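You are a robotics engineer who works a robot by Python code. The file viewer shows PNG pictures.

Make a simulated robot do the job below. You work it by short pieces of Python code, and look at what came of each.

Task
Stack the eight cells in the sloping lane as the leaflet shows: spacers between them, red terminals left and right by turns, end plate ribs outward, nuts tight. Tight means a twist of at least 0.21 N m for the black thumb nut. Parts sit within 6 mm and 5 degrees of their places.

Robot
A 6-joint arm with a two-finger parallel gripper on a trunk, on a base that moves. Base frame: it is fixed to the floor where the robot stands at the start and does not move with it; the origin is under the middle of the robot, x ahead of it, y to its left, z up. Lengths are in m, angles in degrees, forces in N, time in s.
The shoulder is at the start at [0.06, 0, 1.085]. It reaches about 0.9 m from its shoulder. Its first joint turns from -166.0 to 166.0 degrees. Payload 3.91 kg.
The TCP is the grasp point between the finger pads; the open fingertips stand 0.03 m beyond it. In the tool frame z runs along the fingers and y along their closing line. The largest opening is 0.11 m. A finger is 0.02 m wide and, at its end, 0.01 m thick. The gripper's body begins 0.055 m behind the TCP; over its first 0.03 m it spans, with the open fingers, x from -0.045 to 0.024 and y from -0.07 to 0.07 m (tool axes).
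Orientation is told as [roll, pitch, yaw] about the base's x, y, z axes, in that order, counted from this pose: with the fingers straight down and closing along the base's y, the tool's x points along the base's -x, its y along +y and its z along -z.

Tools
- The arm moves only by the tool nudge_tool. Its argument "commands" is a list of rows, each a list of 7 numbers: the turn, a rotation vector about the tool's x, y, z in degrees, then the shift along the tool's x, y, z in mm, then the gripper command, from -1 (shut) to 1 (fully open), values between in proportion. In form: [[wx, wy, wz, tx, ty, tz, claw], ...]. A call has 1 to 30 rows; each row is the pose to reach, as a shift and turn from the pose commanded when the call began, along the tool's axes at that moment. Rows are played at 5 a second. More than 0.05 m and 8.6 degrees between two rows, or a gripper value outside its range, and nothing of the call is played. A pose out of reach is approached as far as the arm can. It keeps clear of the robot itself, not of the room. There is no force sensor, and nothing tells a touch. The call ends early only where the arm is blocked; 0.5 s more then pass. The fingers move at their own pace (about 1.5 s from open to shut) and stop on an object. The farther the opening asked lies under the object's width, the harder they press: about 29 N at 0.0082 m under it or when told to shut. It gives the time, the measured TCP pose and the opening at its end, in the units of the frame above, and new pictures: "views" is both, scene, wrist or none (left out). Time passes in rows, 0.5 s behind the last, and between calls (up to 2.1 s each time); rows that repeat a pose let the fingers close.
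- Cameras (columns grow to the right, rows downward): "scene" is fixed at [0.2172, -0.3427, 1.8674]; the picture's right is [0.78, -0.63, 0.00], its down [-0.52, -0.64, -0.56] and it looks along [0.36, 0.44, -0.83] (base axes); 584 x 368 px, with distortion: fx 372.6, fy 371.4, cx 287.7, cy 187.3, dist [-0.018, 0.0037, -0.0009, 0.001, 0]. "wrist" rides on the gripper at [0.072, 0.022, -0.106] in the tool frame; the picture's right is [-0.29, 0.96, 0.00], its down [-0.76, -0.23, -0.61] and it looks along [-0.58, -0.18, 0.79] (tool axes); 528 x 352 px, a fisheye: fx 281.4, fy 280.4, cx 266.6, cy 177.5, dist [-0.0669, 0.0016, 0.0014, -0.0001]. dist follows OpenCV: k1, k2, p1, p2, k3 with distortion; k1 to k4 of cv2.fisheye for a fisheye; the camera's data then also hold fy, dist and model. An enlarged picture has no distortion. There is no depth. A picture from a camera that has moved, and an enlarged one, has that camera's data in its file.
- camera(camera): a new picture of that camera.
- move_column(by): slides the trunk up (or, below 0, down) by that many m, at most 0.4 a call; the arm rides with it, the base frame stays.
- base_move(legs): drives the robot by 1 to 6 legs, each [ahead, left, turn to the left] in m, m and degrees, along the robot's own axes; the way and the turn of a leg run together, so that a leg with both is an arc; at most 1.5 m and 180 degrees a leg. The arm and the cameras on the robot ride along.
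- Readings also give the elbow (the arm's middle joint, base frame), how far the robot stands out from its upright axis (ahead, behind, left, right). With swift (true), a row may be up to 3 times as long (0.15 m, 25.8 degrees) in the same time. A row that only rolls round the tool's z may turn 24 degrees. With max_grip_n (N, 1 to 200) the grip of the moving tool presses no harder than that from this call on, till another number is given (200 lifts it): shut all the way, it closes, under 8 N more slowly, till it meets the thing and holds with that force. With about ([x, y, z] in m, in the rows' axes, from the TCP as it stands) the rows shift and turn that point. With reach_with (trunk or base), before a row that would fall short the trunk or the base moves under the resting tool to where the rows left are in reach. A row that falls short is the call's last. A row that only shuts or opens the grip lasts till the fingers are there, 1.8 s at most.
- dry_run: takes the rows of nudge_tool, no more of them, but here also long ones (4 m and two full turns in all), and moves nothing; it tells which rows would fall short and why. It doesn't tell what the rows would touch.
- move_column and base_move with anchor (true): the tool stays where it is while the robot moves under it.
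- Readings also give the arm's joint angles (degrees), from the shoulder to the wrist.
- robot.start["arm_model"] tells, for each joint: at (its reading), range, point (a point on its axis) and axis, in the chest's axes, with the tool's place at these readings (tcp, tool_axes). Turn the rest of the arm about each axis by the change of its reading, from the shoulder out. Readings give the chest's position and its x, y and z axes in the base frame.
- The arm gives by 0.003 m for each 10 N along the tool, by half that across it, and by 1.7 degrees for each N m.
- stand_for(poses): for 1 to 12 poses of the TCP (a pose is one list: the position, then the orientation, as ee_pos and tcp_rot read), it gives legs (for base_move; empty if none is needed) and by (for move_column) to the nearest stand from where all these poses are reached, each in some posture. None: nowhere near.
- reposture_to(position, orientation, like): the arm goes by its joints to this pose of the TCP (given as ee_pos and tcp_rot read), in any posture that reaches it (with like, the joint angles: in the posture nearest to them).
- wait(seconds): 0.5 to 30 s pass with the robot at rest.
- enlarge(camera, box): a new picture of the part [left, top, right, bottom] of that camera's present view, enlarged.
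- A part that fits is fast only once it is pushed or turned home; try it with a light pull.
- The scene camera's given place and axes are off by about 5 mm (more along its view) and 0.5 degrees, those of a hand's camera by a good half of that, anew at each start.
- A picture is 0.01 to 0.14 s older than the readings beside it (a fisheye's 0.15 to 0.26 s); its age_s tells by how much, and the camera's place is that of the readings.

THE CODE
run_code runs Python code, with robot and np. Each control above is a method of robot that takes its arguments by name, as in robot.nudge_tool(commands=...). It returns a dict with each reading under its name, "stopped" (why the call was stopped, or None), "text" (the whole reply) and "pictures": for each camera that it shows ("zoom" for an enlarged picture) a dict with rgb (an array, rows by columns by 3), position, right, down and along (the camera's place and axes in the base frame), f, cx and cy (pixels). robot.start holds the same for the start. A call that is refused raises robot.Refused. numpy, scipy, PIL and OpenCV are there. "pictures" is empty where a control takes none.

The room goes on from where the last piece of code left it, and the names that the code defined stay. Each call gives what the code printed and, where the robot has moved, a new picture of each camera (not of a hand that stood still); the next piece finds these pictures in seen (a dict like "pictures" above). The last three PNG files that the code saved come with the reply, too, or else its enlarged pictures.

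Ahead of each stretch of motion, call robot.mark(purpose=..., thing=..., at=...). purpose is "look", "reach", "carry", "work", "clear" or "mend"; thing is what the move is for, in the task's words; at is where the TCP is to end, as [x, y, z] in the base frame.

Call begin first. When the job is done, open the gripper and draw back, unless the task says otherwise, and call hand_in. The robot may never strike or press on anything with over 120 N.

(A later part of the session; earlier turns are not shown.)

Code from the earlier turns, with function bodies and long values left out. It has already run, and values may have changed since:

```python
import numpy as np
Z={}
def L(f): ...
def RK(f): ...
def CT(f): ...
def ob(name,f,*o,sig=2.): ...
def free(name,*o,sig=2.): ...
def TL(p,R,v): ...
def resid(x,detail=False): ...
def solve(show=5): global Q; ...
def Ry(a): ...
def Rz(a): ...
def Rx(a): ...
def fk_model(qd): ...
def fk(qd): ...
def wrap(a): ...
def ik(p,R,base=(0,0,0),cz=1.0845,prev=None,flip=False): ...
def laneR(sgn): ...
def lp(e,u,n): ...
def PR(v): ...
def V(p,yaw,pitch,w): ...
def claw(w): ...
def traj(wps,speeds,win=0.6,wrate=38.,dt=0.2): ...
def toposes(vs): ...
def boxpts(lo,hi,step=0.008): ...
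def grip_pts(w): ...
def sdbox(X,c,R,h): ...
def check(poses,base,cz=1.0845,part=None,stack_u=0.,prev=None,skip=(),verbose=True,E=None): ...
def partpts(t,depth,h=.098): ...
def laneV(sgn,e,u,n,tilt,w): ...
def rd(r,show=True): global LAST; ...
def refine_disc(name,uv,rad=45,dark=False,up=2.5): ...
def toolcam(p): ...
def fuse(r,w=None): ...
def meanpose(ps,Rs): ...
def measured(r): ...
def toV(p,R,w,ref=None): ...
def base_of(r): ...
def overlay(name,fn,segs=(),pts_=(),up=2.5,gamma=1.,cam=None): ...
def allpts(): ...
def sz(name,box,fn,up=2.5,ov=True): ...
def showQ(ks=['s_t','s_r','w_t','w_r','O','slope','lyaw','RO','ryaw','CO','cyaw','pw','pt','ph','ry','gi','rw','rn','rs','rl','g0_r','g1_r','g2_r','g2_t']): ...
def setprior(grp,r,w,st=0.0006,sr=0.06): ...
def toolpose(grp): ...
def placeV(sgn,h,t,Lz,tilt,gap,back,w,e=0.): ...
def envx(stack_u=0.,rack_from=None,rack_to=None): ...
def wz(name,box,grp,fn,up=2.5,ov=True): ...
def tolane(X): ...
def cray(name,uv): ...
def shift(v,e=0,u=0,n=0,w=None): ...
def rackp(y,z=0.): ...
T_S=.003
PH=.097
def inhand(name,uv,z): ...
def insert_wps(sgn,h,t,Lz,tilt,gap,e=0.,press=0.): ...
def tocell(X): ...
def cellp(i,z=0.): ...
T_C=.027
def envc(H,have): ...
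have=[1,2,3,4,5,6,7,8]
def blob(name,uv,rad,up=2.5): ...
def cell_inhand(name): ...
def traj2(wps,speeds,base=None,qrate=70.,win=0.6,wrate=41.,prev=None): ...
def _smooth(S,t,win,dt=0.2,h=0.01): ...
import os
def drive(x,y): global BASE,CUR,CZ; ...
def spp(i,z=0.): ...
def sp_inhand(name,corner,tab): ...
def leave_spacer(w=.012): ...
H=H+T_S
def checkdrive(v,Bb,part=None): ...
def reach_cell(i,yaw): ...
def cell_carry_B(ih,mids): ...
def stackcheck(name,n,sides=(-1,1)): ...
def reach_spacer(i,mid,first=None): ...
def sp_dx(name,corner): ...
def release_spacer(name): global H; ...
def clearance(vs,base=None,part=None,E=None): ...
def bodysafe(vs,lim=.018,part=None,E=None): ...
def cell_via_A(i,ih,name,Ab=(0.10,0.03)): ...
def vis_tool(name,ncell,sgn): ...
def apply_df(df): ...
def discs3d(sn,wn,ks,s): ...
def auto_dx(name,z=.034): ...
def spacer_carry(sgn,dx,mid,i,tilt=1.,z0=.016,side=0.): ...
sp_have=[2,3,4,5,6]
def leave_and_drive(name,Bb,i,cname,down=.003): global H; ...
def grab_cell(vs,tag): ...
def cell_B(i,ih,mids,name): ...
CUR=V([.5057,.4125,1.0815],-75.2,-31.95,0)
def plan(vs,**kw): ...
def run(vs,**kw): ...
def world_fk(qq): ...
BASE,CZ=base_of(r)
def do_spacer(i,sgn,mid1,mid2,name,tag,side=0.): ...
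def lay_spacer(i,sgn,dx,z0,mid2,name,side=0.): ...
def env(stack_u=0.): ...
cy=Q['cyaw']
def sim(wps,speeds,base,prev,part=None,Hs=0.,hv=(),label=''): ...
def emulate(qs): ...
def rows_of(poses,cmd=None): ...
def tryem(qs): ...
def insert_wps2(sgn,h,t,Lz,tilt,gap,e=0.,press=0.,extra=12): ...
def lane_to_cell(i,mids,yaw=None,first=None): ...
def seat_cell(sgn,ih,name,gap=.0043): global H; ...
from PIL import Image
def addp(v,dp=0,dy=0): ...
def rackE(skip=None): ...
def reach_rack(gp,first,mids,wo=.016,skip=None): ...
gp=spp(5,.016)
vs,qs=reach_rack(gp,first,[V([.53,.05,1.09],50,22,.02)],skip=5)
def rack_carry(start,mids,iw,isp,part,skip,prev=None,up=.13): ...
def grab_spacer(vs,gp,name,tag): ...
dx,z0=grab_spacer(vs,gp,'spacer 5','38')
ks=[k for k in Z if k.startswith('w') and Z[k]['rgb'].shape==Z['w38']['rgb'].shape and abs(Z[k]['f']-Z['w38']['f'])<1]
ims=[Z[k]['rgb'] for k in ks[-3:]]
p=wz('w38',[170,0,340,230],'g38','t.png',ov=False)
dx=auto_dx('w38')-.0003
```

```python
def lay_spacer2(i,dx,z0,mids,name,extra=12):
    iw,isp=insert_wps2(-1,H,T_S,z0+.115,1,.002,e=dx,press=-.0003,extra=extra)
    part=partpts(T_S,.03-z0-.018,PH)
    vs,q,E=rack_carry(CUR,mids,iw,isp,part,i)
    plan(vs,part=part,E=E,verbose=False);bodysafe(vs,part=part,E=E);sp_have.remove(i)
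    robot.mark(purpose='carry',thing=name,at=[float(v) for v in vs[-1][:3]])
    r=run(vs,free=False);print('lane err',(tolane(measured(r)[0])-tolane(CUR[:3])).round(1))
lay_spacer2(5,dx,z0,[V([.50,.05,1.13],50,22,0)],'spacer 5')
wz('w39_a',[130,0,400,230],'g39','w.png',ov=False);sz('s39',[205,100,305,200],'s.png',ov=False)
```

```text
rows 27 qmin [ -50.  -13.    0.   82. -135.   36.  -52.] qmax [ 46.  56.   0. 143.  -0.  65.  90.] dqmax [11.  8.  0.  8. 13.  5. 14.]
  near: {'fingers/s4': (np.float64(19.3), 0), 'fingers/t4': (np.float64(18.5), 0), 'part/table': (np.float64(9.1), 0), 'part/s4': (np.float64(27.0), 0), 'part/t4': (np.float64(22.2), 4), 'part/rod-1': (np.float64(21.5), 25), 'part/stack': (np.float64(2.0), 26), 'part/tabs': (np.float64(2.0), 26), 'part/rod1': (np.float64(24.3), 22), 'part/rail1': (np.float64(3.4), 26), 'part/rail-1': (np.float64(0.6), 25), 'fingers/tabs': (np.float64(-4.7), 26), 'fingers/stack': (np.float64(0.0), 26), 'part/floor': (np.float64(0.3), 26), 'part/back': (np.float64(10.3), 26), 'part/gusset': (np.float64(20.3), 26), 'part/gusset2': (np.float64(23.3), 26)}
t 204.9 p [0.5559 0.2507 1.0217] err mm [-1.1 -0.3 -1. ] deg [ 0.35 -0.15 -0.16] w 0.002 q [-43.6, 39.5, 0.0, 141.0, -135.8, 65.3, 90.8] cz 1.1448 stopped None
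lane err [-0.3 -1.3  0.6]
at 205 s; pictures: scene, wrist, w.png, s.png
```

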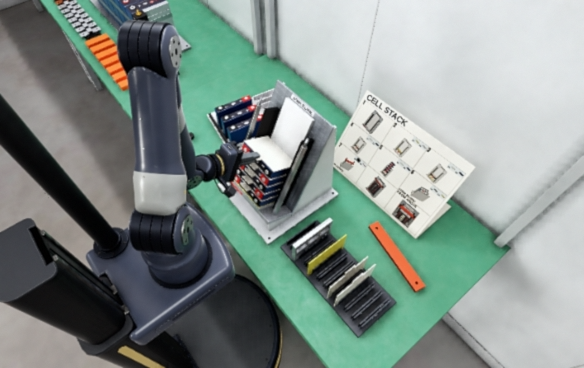

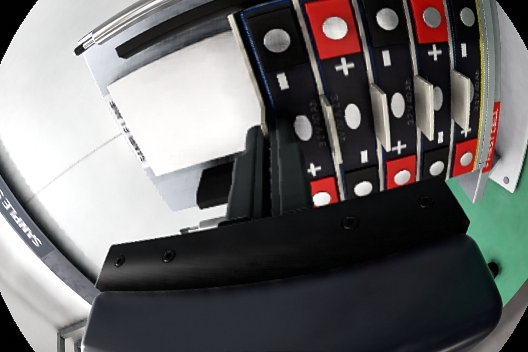

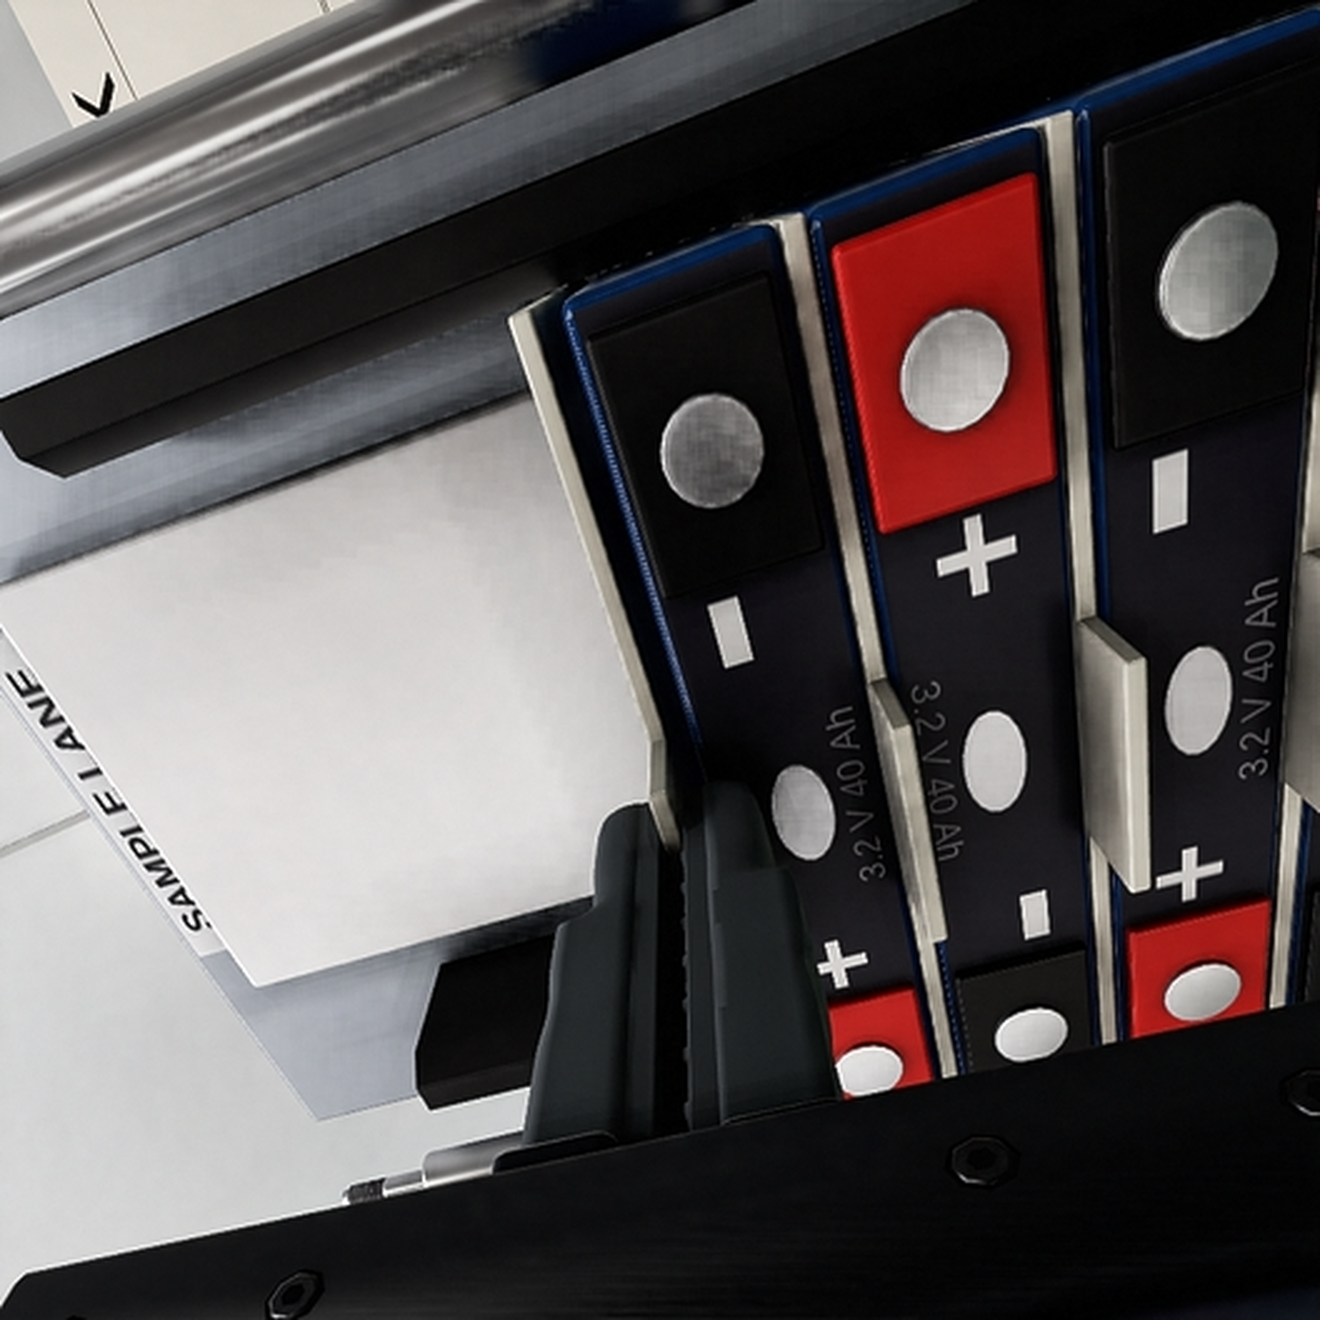

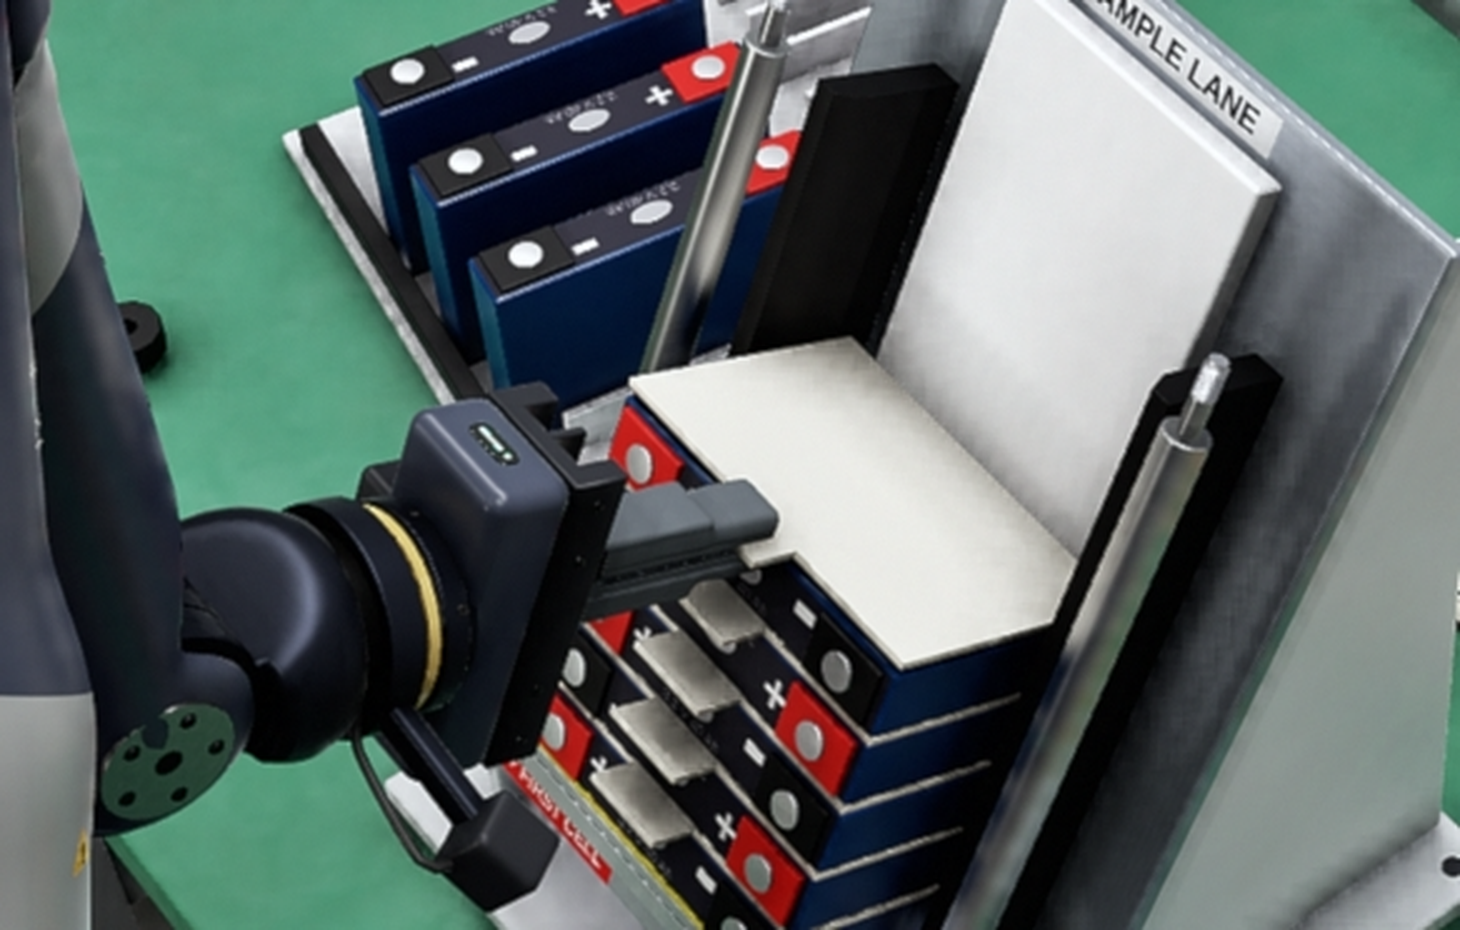

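```python
o=shift(CUR,u=-.002,w=.012);o2=addp(shift(o,n=.027,u=.001),-5)
vrel=[o]+traj([o,o2],[.07],win=0.4)
qs=plan(vrel,E=envc(H,have));print(qs.round(0))
H2=H+T_S
def sim_to_cell(start,i,first,mids,yaw,prev,Hs):
    gp=cellp(i,.004);wo=.04;sg=np.sign(start[3]-yaw)
    d=mids[-1][:3]-gp;d[2]=0;d*=.03/np.linalg.norm(d)
    vs=traj2([start,first]+mids+[V(gp+d+[0,0,.09],yaw+3*sg,0,wo),V(gp+[0,0,.045],yaw,0,wo),V(gp,yaw,0,wo)],[.13]+[.23]*len(mids)+[.23,.16,.08],prev=prev)
    q=check(toposes(vs),BASE,CZ,prev=prev,E=envc(Hs,have));return vs,q,gp
vs,q,gp=sim_to_cell(o2,3,addp(shift(o2,u=.025,n=.012,w=.016),-9,1),[V([.53,.42,1.08],118,18,.03)],cy+180,qs[-1],H2)
print(q.round(0));print(emulate(q));print(ik(*PR(vs[-1]),BASE,CZ)[1])
```

```text
rows 5 qmin [ -47.   31.    0.  141. -136.   56.   85.] qmax [ -43.   40.    0.  143. -129.   65.   90.] dqmax [2. 4. 0. 1. 3. 4. 3.]
  near: {'fingers/stack': (np.float64(-0.0), 0), 'fingers/tabs': (np.float64(-12.7), 0)}
[[ -43.   40.    0.  141. -136.   65.   90.]
 [ -44.   39.    0.  141. -136.   64.   90.]
 [ -45.   35.    0.  142. -133.   61.   88.]
 [ -47.   31.    0.  143. -130.   57.   85.]
 [ -47.   31.    0.  143. -129.   56.   85.]]
rows 25 qmin [ -47.   11.    0.   14. -129.   20. -125.] qmax [-43.  89.   0. 143.   2.  79.  84.] dqmax [ 2.  8.  0. 13. 13. 10. 14.]
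  near: {'fingers/stack': (np.float64(27.3), 0), 'fingers/tabs': (np.float64(13.0), 0), 'fingers/c2': (np.float64(10.6), 24), 'fingers/c3': (np.float64(6.5), 21)}
[[ -47.   30.    0.  143. -129.   55.   84.]
 [ -46.   24.    0.  143. -126.   48.   78.]
 [ -43.   16.    0.  141. -119.   38.   65.]
 [ -43.   12.    0.  138. -109.   30.   51.]
 [ -43.   11.    0.  135.  -97.   25.   37.]
 [ -44.   11.    0.  132.  -85.   22.   23.]
 [ -44.   11.    0.  130.  -73.   21.    9.]
 [ -45.   11.    0.  127.  -60.   20.   -5.]
 [ -45.   12.    0.  124.  -47.   21.  -19.]
 [ -46.   13.    0.  121.  -34.   23.  -34.]
 [ -46.   15.    0.  116.  -22.   28.  -48.]
 [ -47.   19.    0.  109.  -12.   34.  -61.]
 [ -46.   25.    0.  101.   -6.   38.  -73.]
 [ -45.   33.    0.   93.   -1.   41.  -85.]
 [ -45.   40.    0.   83.    1.   46.  -95.]
 [ -44.   48.    0.   72.    2.   52. -103.]
 [ -44.   56.    0.   60.    2.   60. -111.]
 [ -45.   64.    0.   46.    1.   67. -117.]
 [ -45.   72.    0.   34.    0.   74. -121.]
 [ -45.   79.    0.   24.    0.   77. -124.]
 [ -45.   84.    0.   17.    0.   79. -125.]
 [ -45.   86.    0.   15.    0.   78. -125.]
 [ -45.   88.    0.   14.    0.   78. -125.]
 [ -45.   89.    0.   14.    0.   77. -125.]
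 [ -45.   89.    0.   14.    0.   77. -125.]]
every row is in reach
0.6877861094769651
at 205 s; pictures: scene, wrist
```

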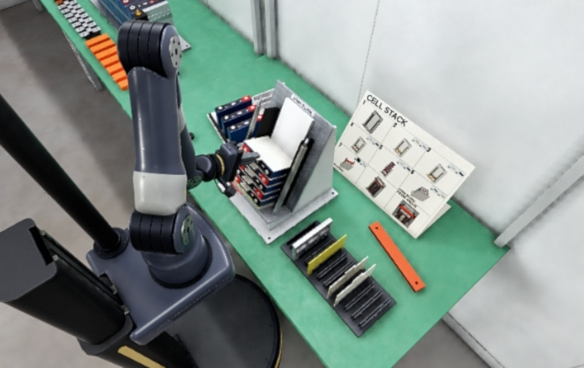

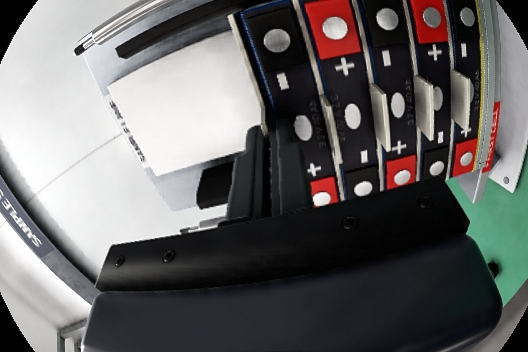

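```python
robot.mark(purpose='clear',thing='spacer 5',at=[float(v) for v in o2[:3]])
run(vrel,free=False);H+=T_S
vs,gp=lane_to_cell(3,[V([.53,.42,1.08],118,18,.03)],yaw=cy+180,first=addp(shift(CUR,u=.025,n=.012,w=.016),-9,1))
robot.mark(purpose='reach',thing='cell 6',at=[float(v) for v in gp])
ih=grab_cell(vs,'40')
sz('s40',[205,100,305,200],'s.png',ov=False)
Image.fromarray(Z['w40']['rgb']).resize((1056,1056),Image.BICUBIC).save('w.png')
```

```text
t 206.2 p [0.5309 0.251  1.0321] err mm [-1.  -0.3 -0.8] deg [-0.28 -0.19 -0.21] w 0.0118 q [-47.8, 31.3, 0.0, 143.5, -128.6, 56.6, 85.0] cz 1.1448 stopped None
rows 25 qmin [ -47.   11.    0.   14. -129.   20. -125.] qmax [-43.  89.   0. 143.   2.  79.  84.] dqmax [ 2.  8.  0. 13. 13. 10. 14.]
  near: {'fingers/stack': (np.float64(27.3), 0), 'fingers/tabs': (np.float64(13.0), 0), 'fingers/c2': (np.float64(10.6), 24), 'fingers/c3': (np.float64(6.5), 21)}
t 212.7 p [0.7296 0.6152 0.8723] err mm [ 2.3 -0.9 -0.6] deg [ 0.15 -0.01 -0.32] w 0.0269 q [-44.7, 88.2, 0.0, 15.3, 0.1, 76.3, -124.8] cz 1.1449 stopped None
in hand: dx -2.0  top z 8.0  dy -0.2 res [ 0.7 -0.2 -0.9  0.3] areas 11493 5337 [556.3 557.6] [695.7 938.2]
at 213 s; pictures: scene, wrist, s.png, w.png
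```

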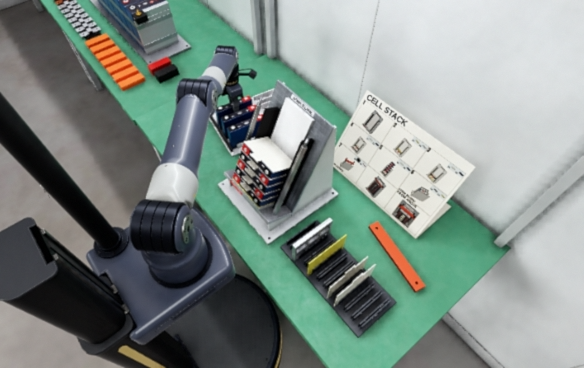

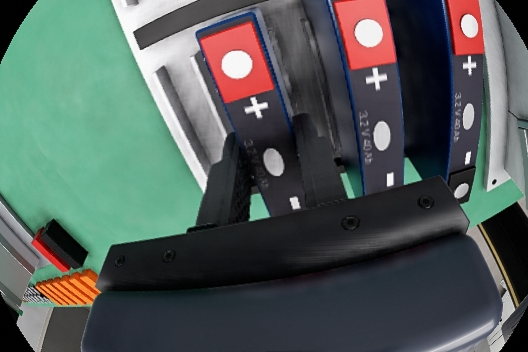

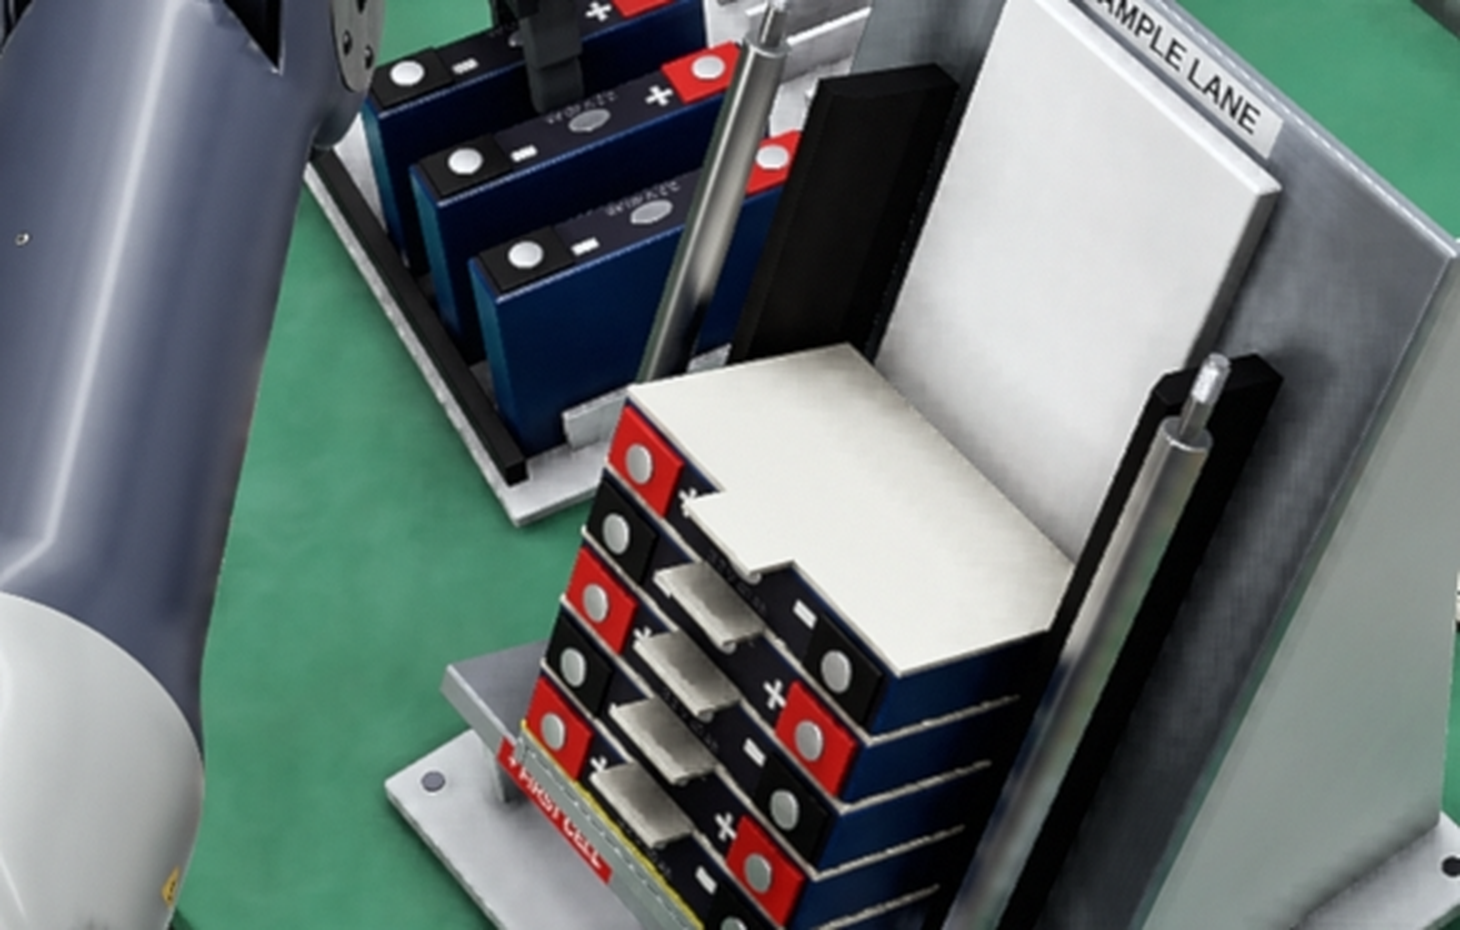

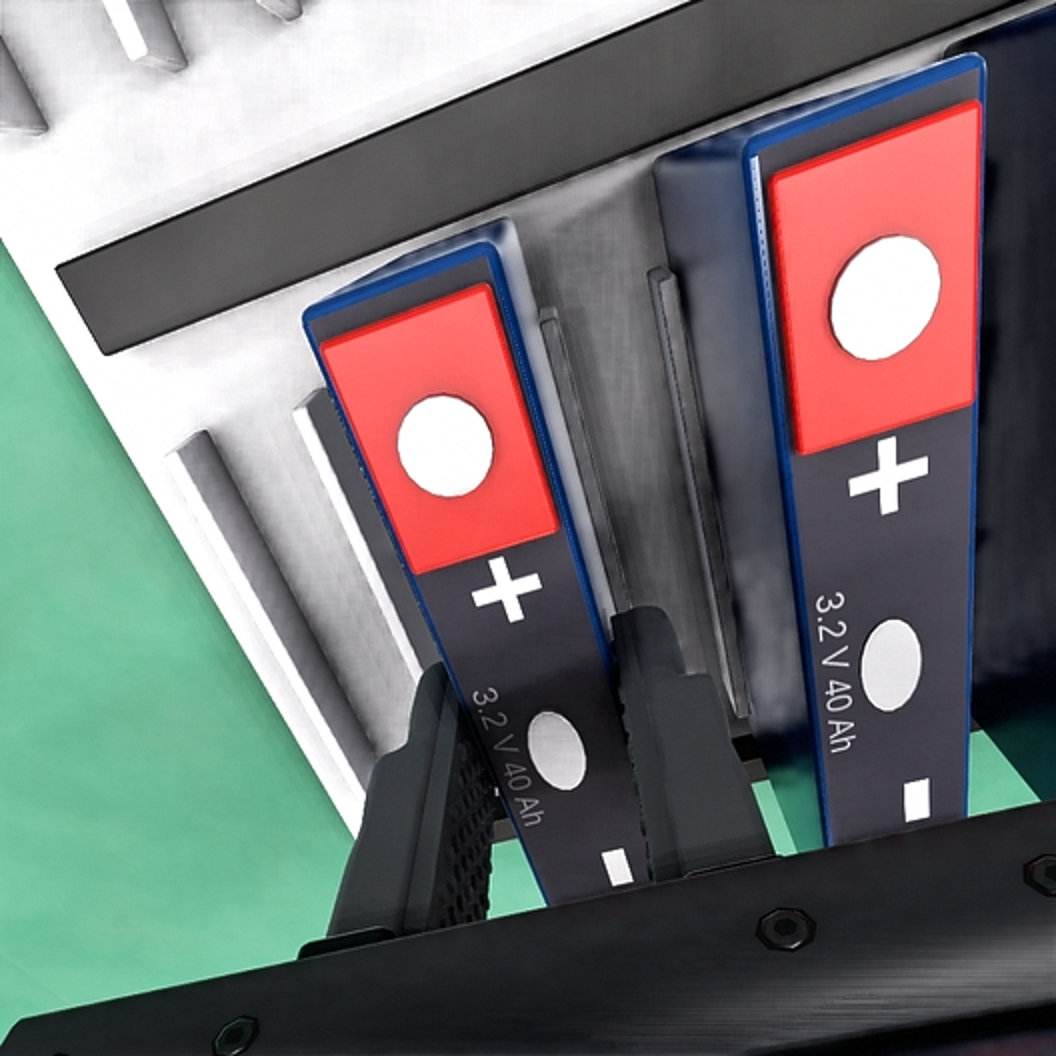

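```python
def carry_cell(i,ih,mids,gap=.0043):
    p=CUR[:3].copy();yaw=CUR[3]
    iw,isp=insert_wps(-1,H,T_C,ih[1]+.097,9,gap,e=ih[0],press=0.)
    vs=traj2([CUR,V(p+[0,0,.035],yaw,0,0),V(p+[-.01,-.005,.125],yaw,0,0)]+mids+iw[:2],[.11,.2]+[.22]*len(mids)+[.2,.12])
    hv=[j for j in have if j!=i];E=envc(H,hv);part=partpts(T_C,.03-ih[1],.098)+[ih[0],0,0]
    q=plan(vs,part=part,E=E);bodysafe(vs,part=part,E=E)
    return vs,q
z=1.03+.9*(H-.045)
vs,q=carry_cell(3,ih,[V([.54,.47,z-.03],(CUR[3]+89)/2,8,0),V([.49+.3*(H-.1665),.33,z],89,35,0)])
print(q.round(0))
```

```text
rows 25 qmin [ -56.   -2.    0.   16. -122.   38. -125.] qmax [-41.  88.   0. 140.   1.  81.  65.] dqmax [ 3.  8.  0. 13. 14.  6. 14.]
  near: {'part/table': (np.float64(7.5), 0), 'part/c2': (np.float64(24.3), 4), 'part/stack': (np.float64(16.1), 24), 'part/tabs': (np.float64(16.1), 24), 'part/rod1': (np.float64(22.9), 24), 'part/rod-1': (np.float64(22.9), 23), 'part/rail1': (np.float64(8.2), 24), 'part/rail-1': (np.float64(8.2), 24)}
[[ -45.   88.    0.   16.    0.   76. -125.]
 [ -45.   87.    0.   17.    0.   77. -125.]
 [ -45.   84.    0.   18.    0.   78. -125.]
 [ -45.   80.    0.   21.    0.   80. -125.]
 [ -45.   75.    0.   24.    0.   81. -124.]
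 [ -45.   68.    0.   34.    0.   78. -121.]
 [ -45.   60.    0.   47.    1.   72. -115.]
 [ -46.   51.    0.   60.    1.   66. -108.]
 [ -46.   43.    0.   70.    1.   62. -100.]
 [ -47.   36.    0.   80.    0.   59.  -92.]
 [ -48.   29.    0.   88.   -1.   56.  -83.]
 [ -49.   22.    0.   95.   -3.   52.  -74.]
 [ -49.   17.    0.  102.   -7.   47.  -65.]
 [ -50.   12.    0.  108.  -14.   44.  -53.]
 [ -51.    7.    0.  113.  -22.   42.  -39.]
 [ -53.    4.    0.  117.  -31.   42.  -25.]
 [ -55.    0.    0.  121.  -39.   44.  -11.]
 [ -56.   -2.    0.  126.  -50.   43.    0.]
 [ -53.   -2.    0.  131.  -64.   40.   12.]
 [ -51.   -1.    0.  135.  -78.   38.   24.]
 [ -48.    1.    0.  139.  -92.   38.   37.]
 [ -45.    5.    0.  140. -106.   38.   49.]
 [ -42.   12.    0.  140. -116.   40.   60.]
 [ -41.   15.    0.  140. -121.   41.   65.]
 [ -41.   16.    0.  140. -122.   41.   65.]]
at 213 s; pictures: scene, wrist
```

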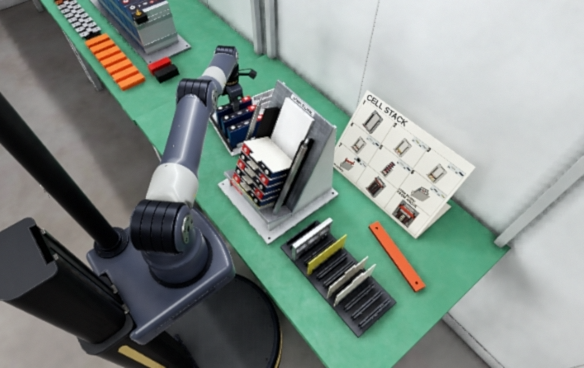

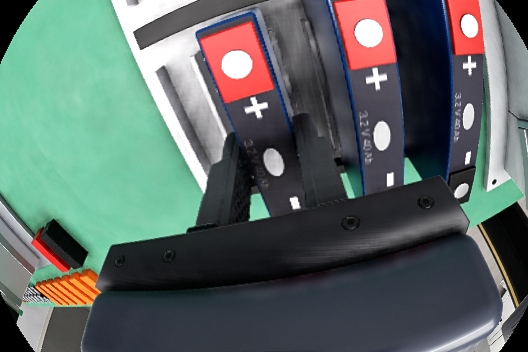

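```python
have.remove(3)
iw,_=insert_wps(-1,H,T_C,ih[1]+.097,9,.0043,e=ih[0])
robot.mark(purpose='carry',thing='cell 6',at=[float(v) for v in iw[3][:3]])
r=run(vs,sag=.001)
wz('w41_a',[130,0,400,230],'g41','w.png',ov=False)
ih2=cell_inhand('w41_a');df=vis_tool('w41_a',5,-1)
```

```text
t 218.3 p [0.5514 0.2486 1.072 ] err mm [-0.6 -1.9 -0.4] deg [-0.13  0.84 -0.16] w 0.0269 q [-40.9, 15.3, 0.0, 139.7, -120.0, 39.8, 63.6] cz 1.1451 stopped None
in hand: dx -1.8  top z 8.4  dy -0.4 res [ 0.7 -0.3 -0.9  0.3] areas 11653 5447 [554.4 556. ] [694.1 936.3]
   4 -0.054 [ 2.9 -8.7] 0.95 True
   4 0 [ 2.7 -7.3] 0.97 True
   4 0.054 [ 2.  -5.3] 0.98 True
   5 -0.054 [  2.4 -10.9] 0.95 True
   5 0 [ 2.1 -8.8] 0.96 True
   5 0.054 [ 1.8 -6.4] 0.97 True
true [ -2.8 212.6 156.5] cmd [ -2.8 212.7 156.2] diff [-0.  -0.1  0.4] res [-0.  -1.2 -0.  -0.6  0.   1.3 -0.   0.6  0.5  0.3  0.5]
at 218 s; pictures: scene, wrist, w.png
```

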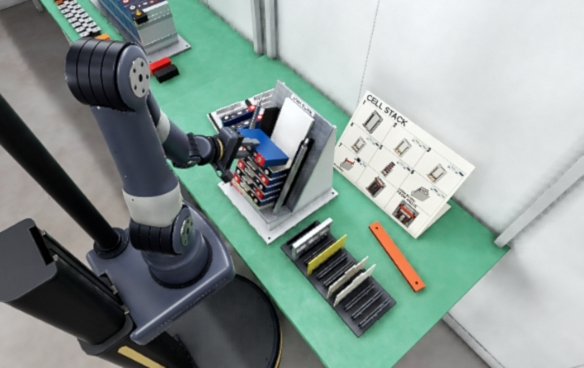

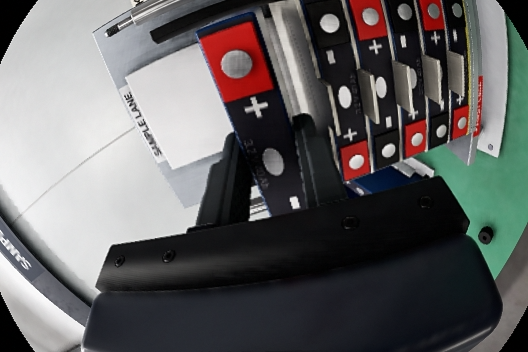

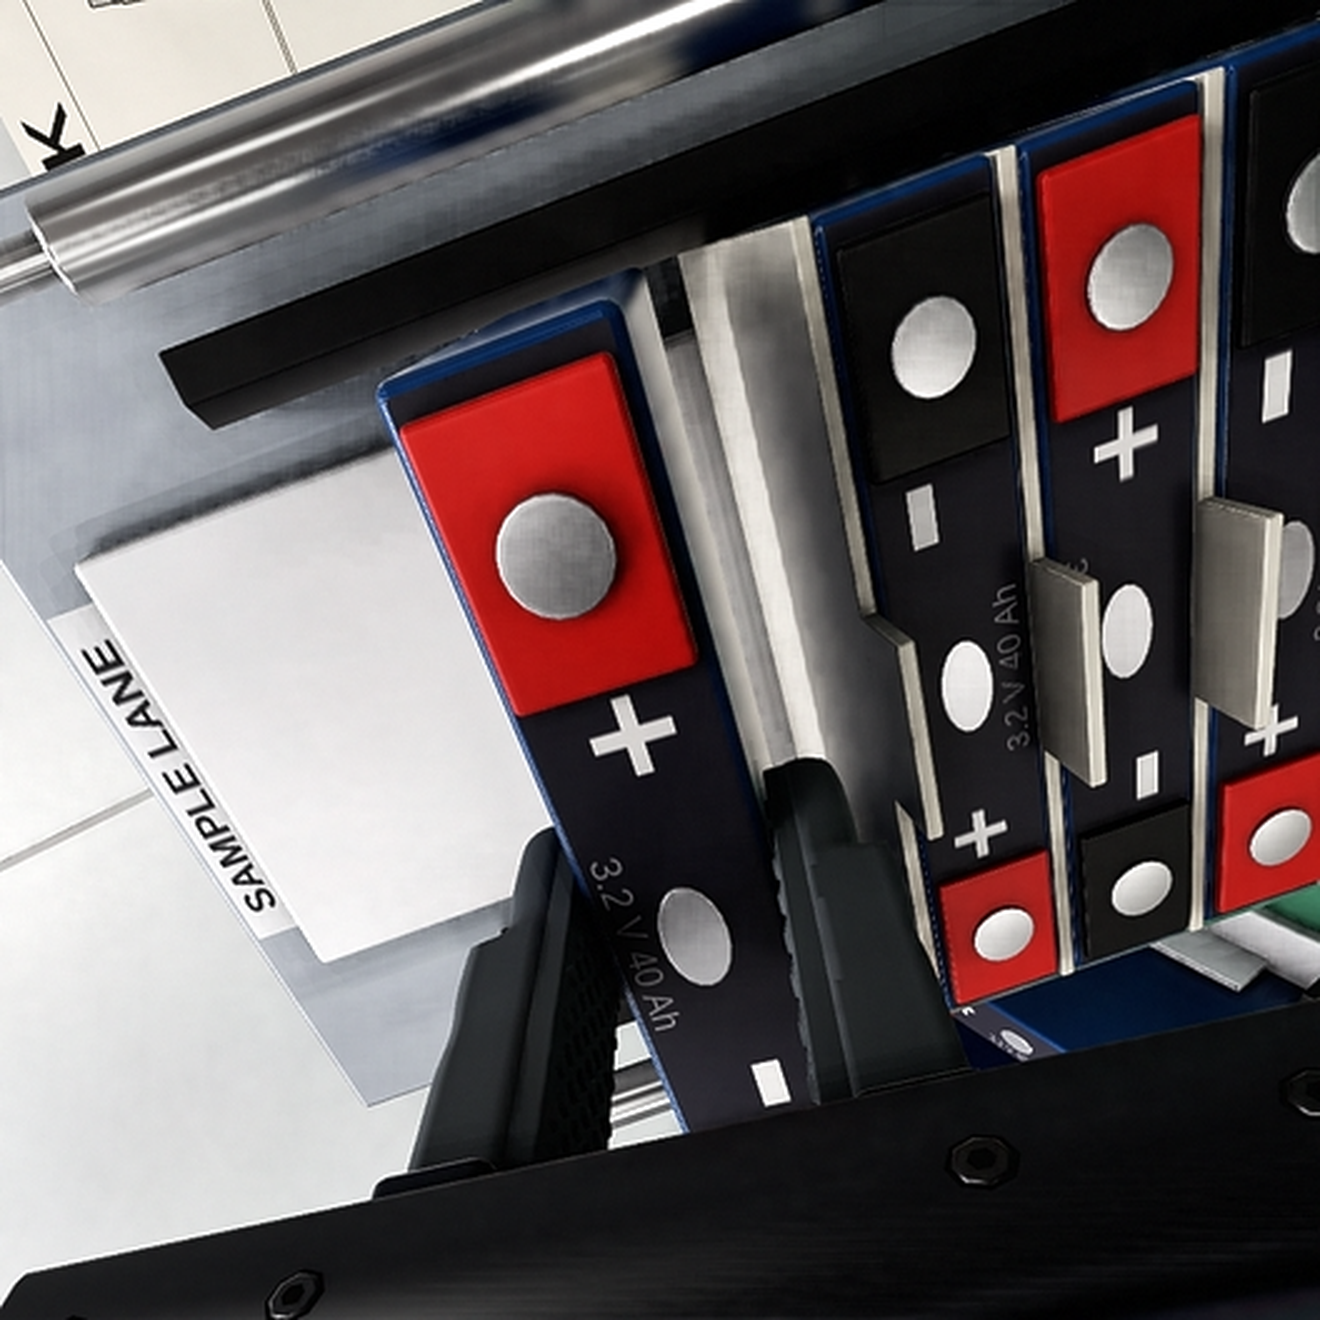

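```python
apply_df(df*np.array([1,1,1])-np.array([0,.5,0]));seat_cell(-1,(ih+ih2)/2,'cell 6')
wz('w42_a',[130,0,400,230],'g42','w.png',ov=False);sz('s42',[205,100,305,200],'s.png',ov=False);stackcheck('s42',6,sides=(-1,));print(H)
```

```text
t 220.4 p [0.5914 0.2499 1.0397] err mm [-1.1 -0.1 -1.3] deg [0.1  0.06 0.01] w 0.0269 q [-34.1, 27.4, 0.0, 135.2, -135.7, 43.2, 75.7] cz 1.1451 stopped None
lane err [-0.1 -1.6  0.4]
t 222.8 p [0.5598 0.2496 1.055 ] err mm [-0.  -0.8 -1.1] deg [ 0.07 -0.15 -0.33] w 0.0321 q [-39.9, 21.8, 0.0, 139.2, -127.4, 43.8, 72.2] cz 1.1451 stopped None
numpy/_core/fromnumeric.py:3860: RuntimeWarning: Mean of empty slice.
  return _methods._mean(a, axis=axis, dtype=dtype,
numpy/_core/_methods.py:144: RuntimeWarning: invalid value encountered in scalar divide
  ret = ret.dtype.type(ret / rcount)
0 -1 index 32 is out of bounds for axis 0 with size 27
cell 2 side -1 u 60.9 n 103.6 area 815
cell 3 side -1 u 89.3 n 102.4 area 843
cell 4 side -1 u 120.1 n 103.3 area 857
cell 5 side -1 u 149.4 n 102.8 area 938
cell 6 side -1 u 179.7 n 103.3 area 964
0.1935
at 223 s; pictures: scene, wrist, w.png, s.png
```

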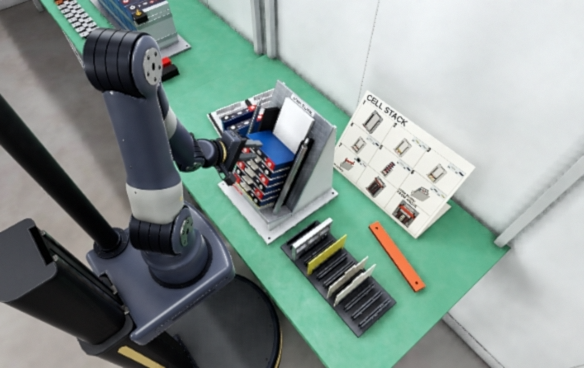

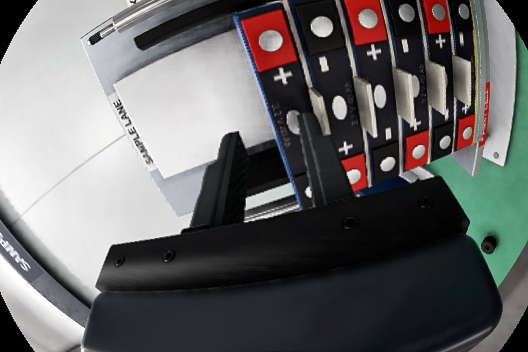

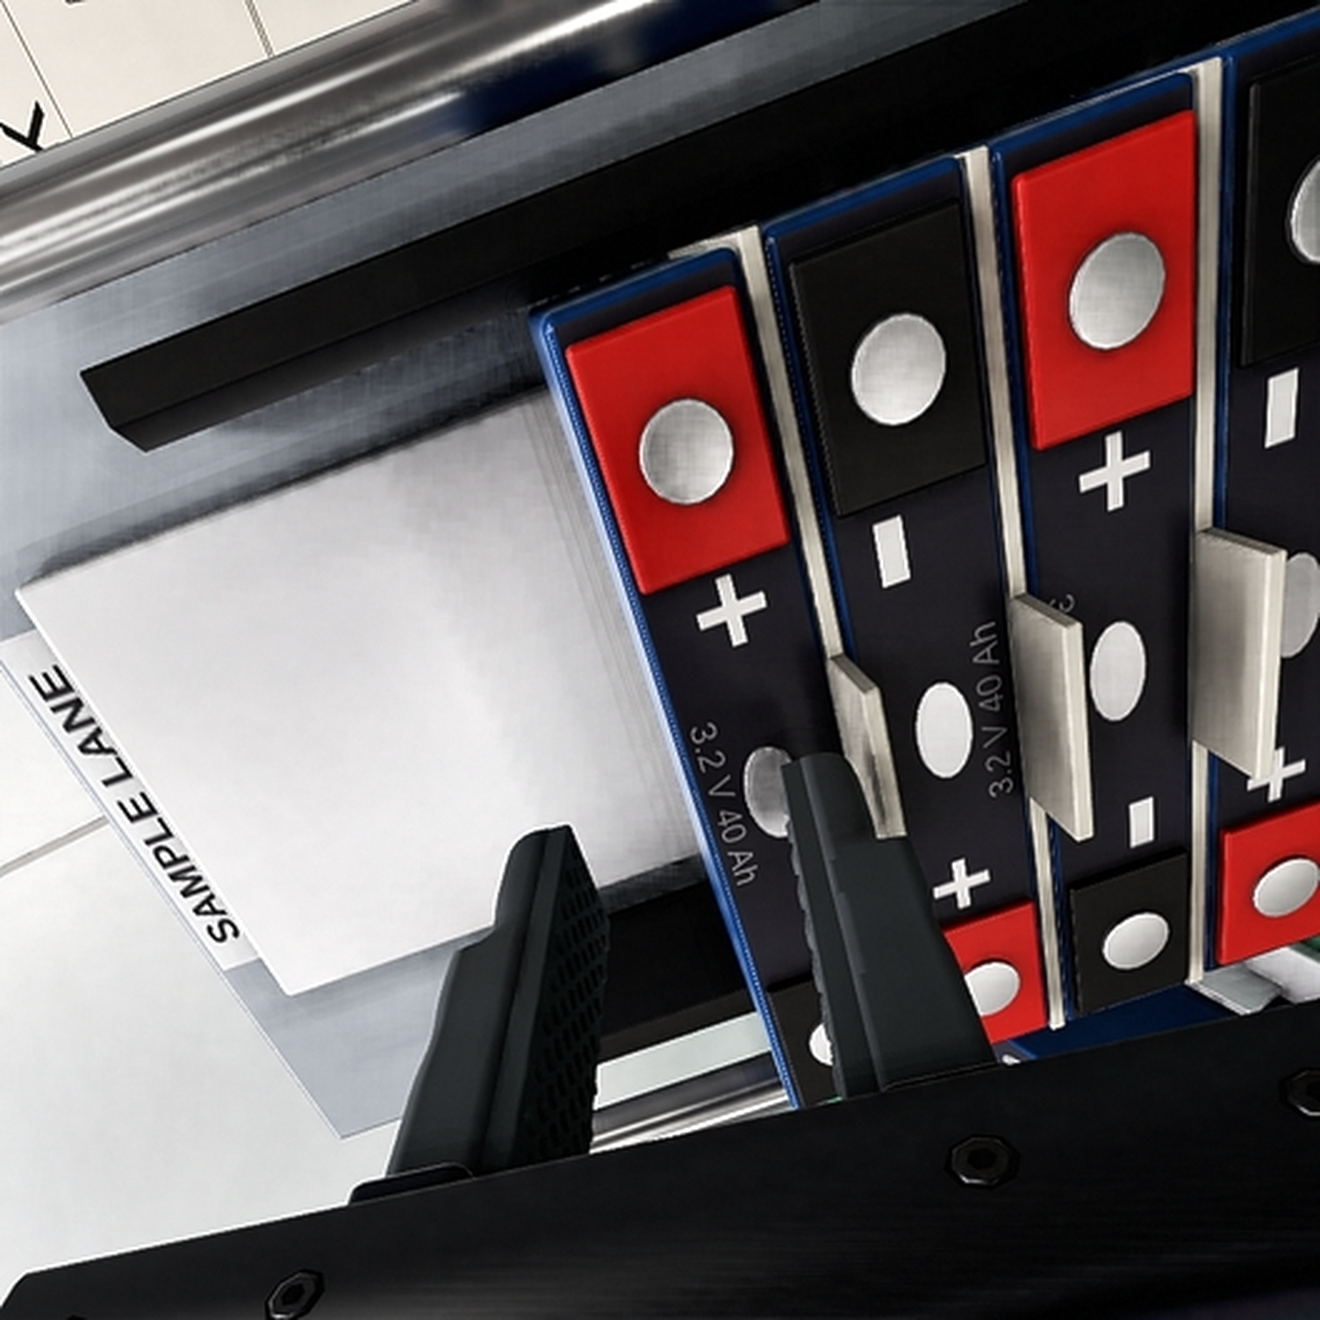

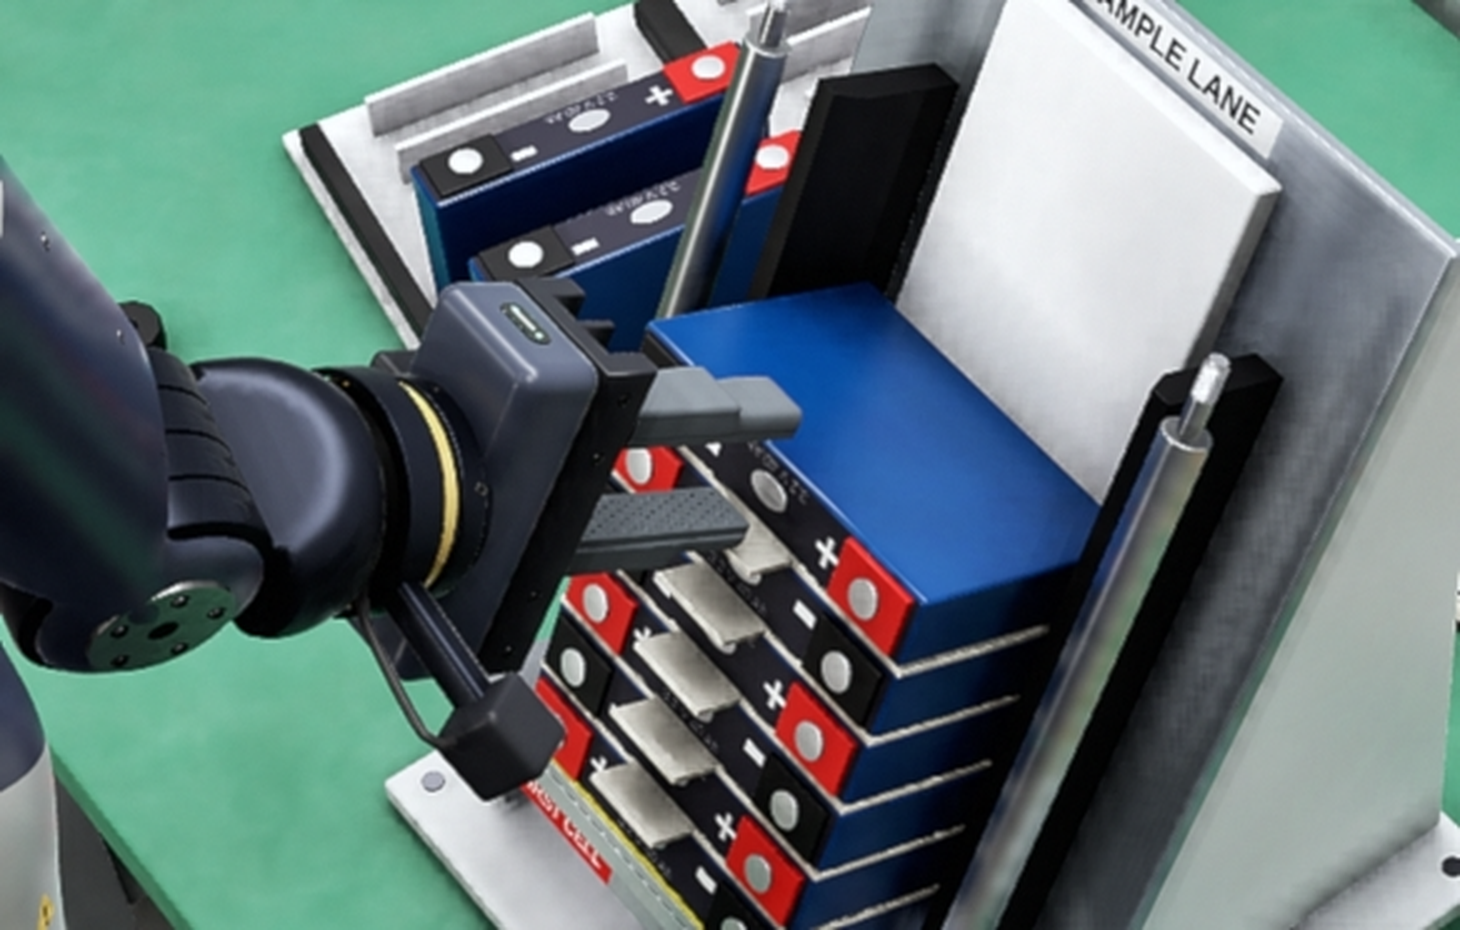

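```python
gp=spp(4,.016)
first=addp(shift(CUR,u=.022,n=.018,w=.026),-6,-2)
vs,qs=reach_rack(gp,first,[V([.535,.05,1.10],50,22,.02)],skip=4)
dx,z0=grab_spacer(vs,gp,'spacer 6','43');print(dx,z0);os.remove('t.png')
iw,isp=insert_wps2(-1,H,T_S,z0+.115,1,.002,e=dx,press=-.0003,extra=8)
v2,q2,E=rack_carry(CUR,[V([.505,.055,1.15],50,24,0)],iw,isp,partpts(T_S,.03-z0-.018,PH),4)
```

```text
rows 22 qmin [ -40.   -0.    0.   86. -127.   28.  -45.] qmax [ 42.  54.   0. 139.   0.  44.  71.] dqmax [ 9.  7.  0.  6. 14.  5. 14.]
  near: {'fingers/stack': (np.float64(14.6), 0), 'fingers/tabs': (np.float64(-0.4), 0), 'fingers/t3': (np.float64(10.5), 19), 'fingers/s3': (np.float64(11.2), 21)}
t 228.5 p [ 0.5941 -0.1779  0.8982] err mm [-0.1 -0.1 -0.6] deg [-0.06  0.11 -0.22] w 0.0019 q [41.5, 54.1, 0.0, 86.7, -0.2, 39.2, -40.2] cz 1.1446 stopped None
edge ends at 72.9 levels 255.0 115.0
-0.0011999999999996926 0.01561648350197887
rows 27 qmin [ -50.  -15.    0.   87. -134.   39.  -48.] qmax [ 43.  54.   0. 142.  -0.  58.  82.] dqmax [10.  7.  0.  6. 13.  4. 14.]
  near: {'fingers/s3': (np.float64(19.3), 0), 'fingers/t3': (np.float64(18.5), 0), 'part/table': (np.float64(9.0), 0), 'part/s3': (np.float64(27.0), 0), 'part/t3': (np.float64(23.8), 4), 'part/stack': (np.float64(2.0), 26), 'part/tabs': (np.float64(2.0), 26), 'part/rod-1': (np.float64(21.7), 26), 'part/rail1': (np.float64(3.2), 22), 'part/rod1': (np.float64(24.1), 20), 'part/rail-1': (np.float64(0.8), 26), 'fingers/tabs': (np.float64(-4.7), 26), 'fingers/stack': (np.float64(0.1), 26), 'part/floor': (np.float64(0.3), 26), 'part/gusset2': (np.float64(11.0), 26), 'part/back': (np.float64(10.3), 26), 'part/gusset': (np.float64(20.3), 26)}
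at 229 s; pictures: scene, wrist, 344_zoom.png
```

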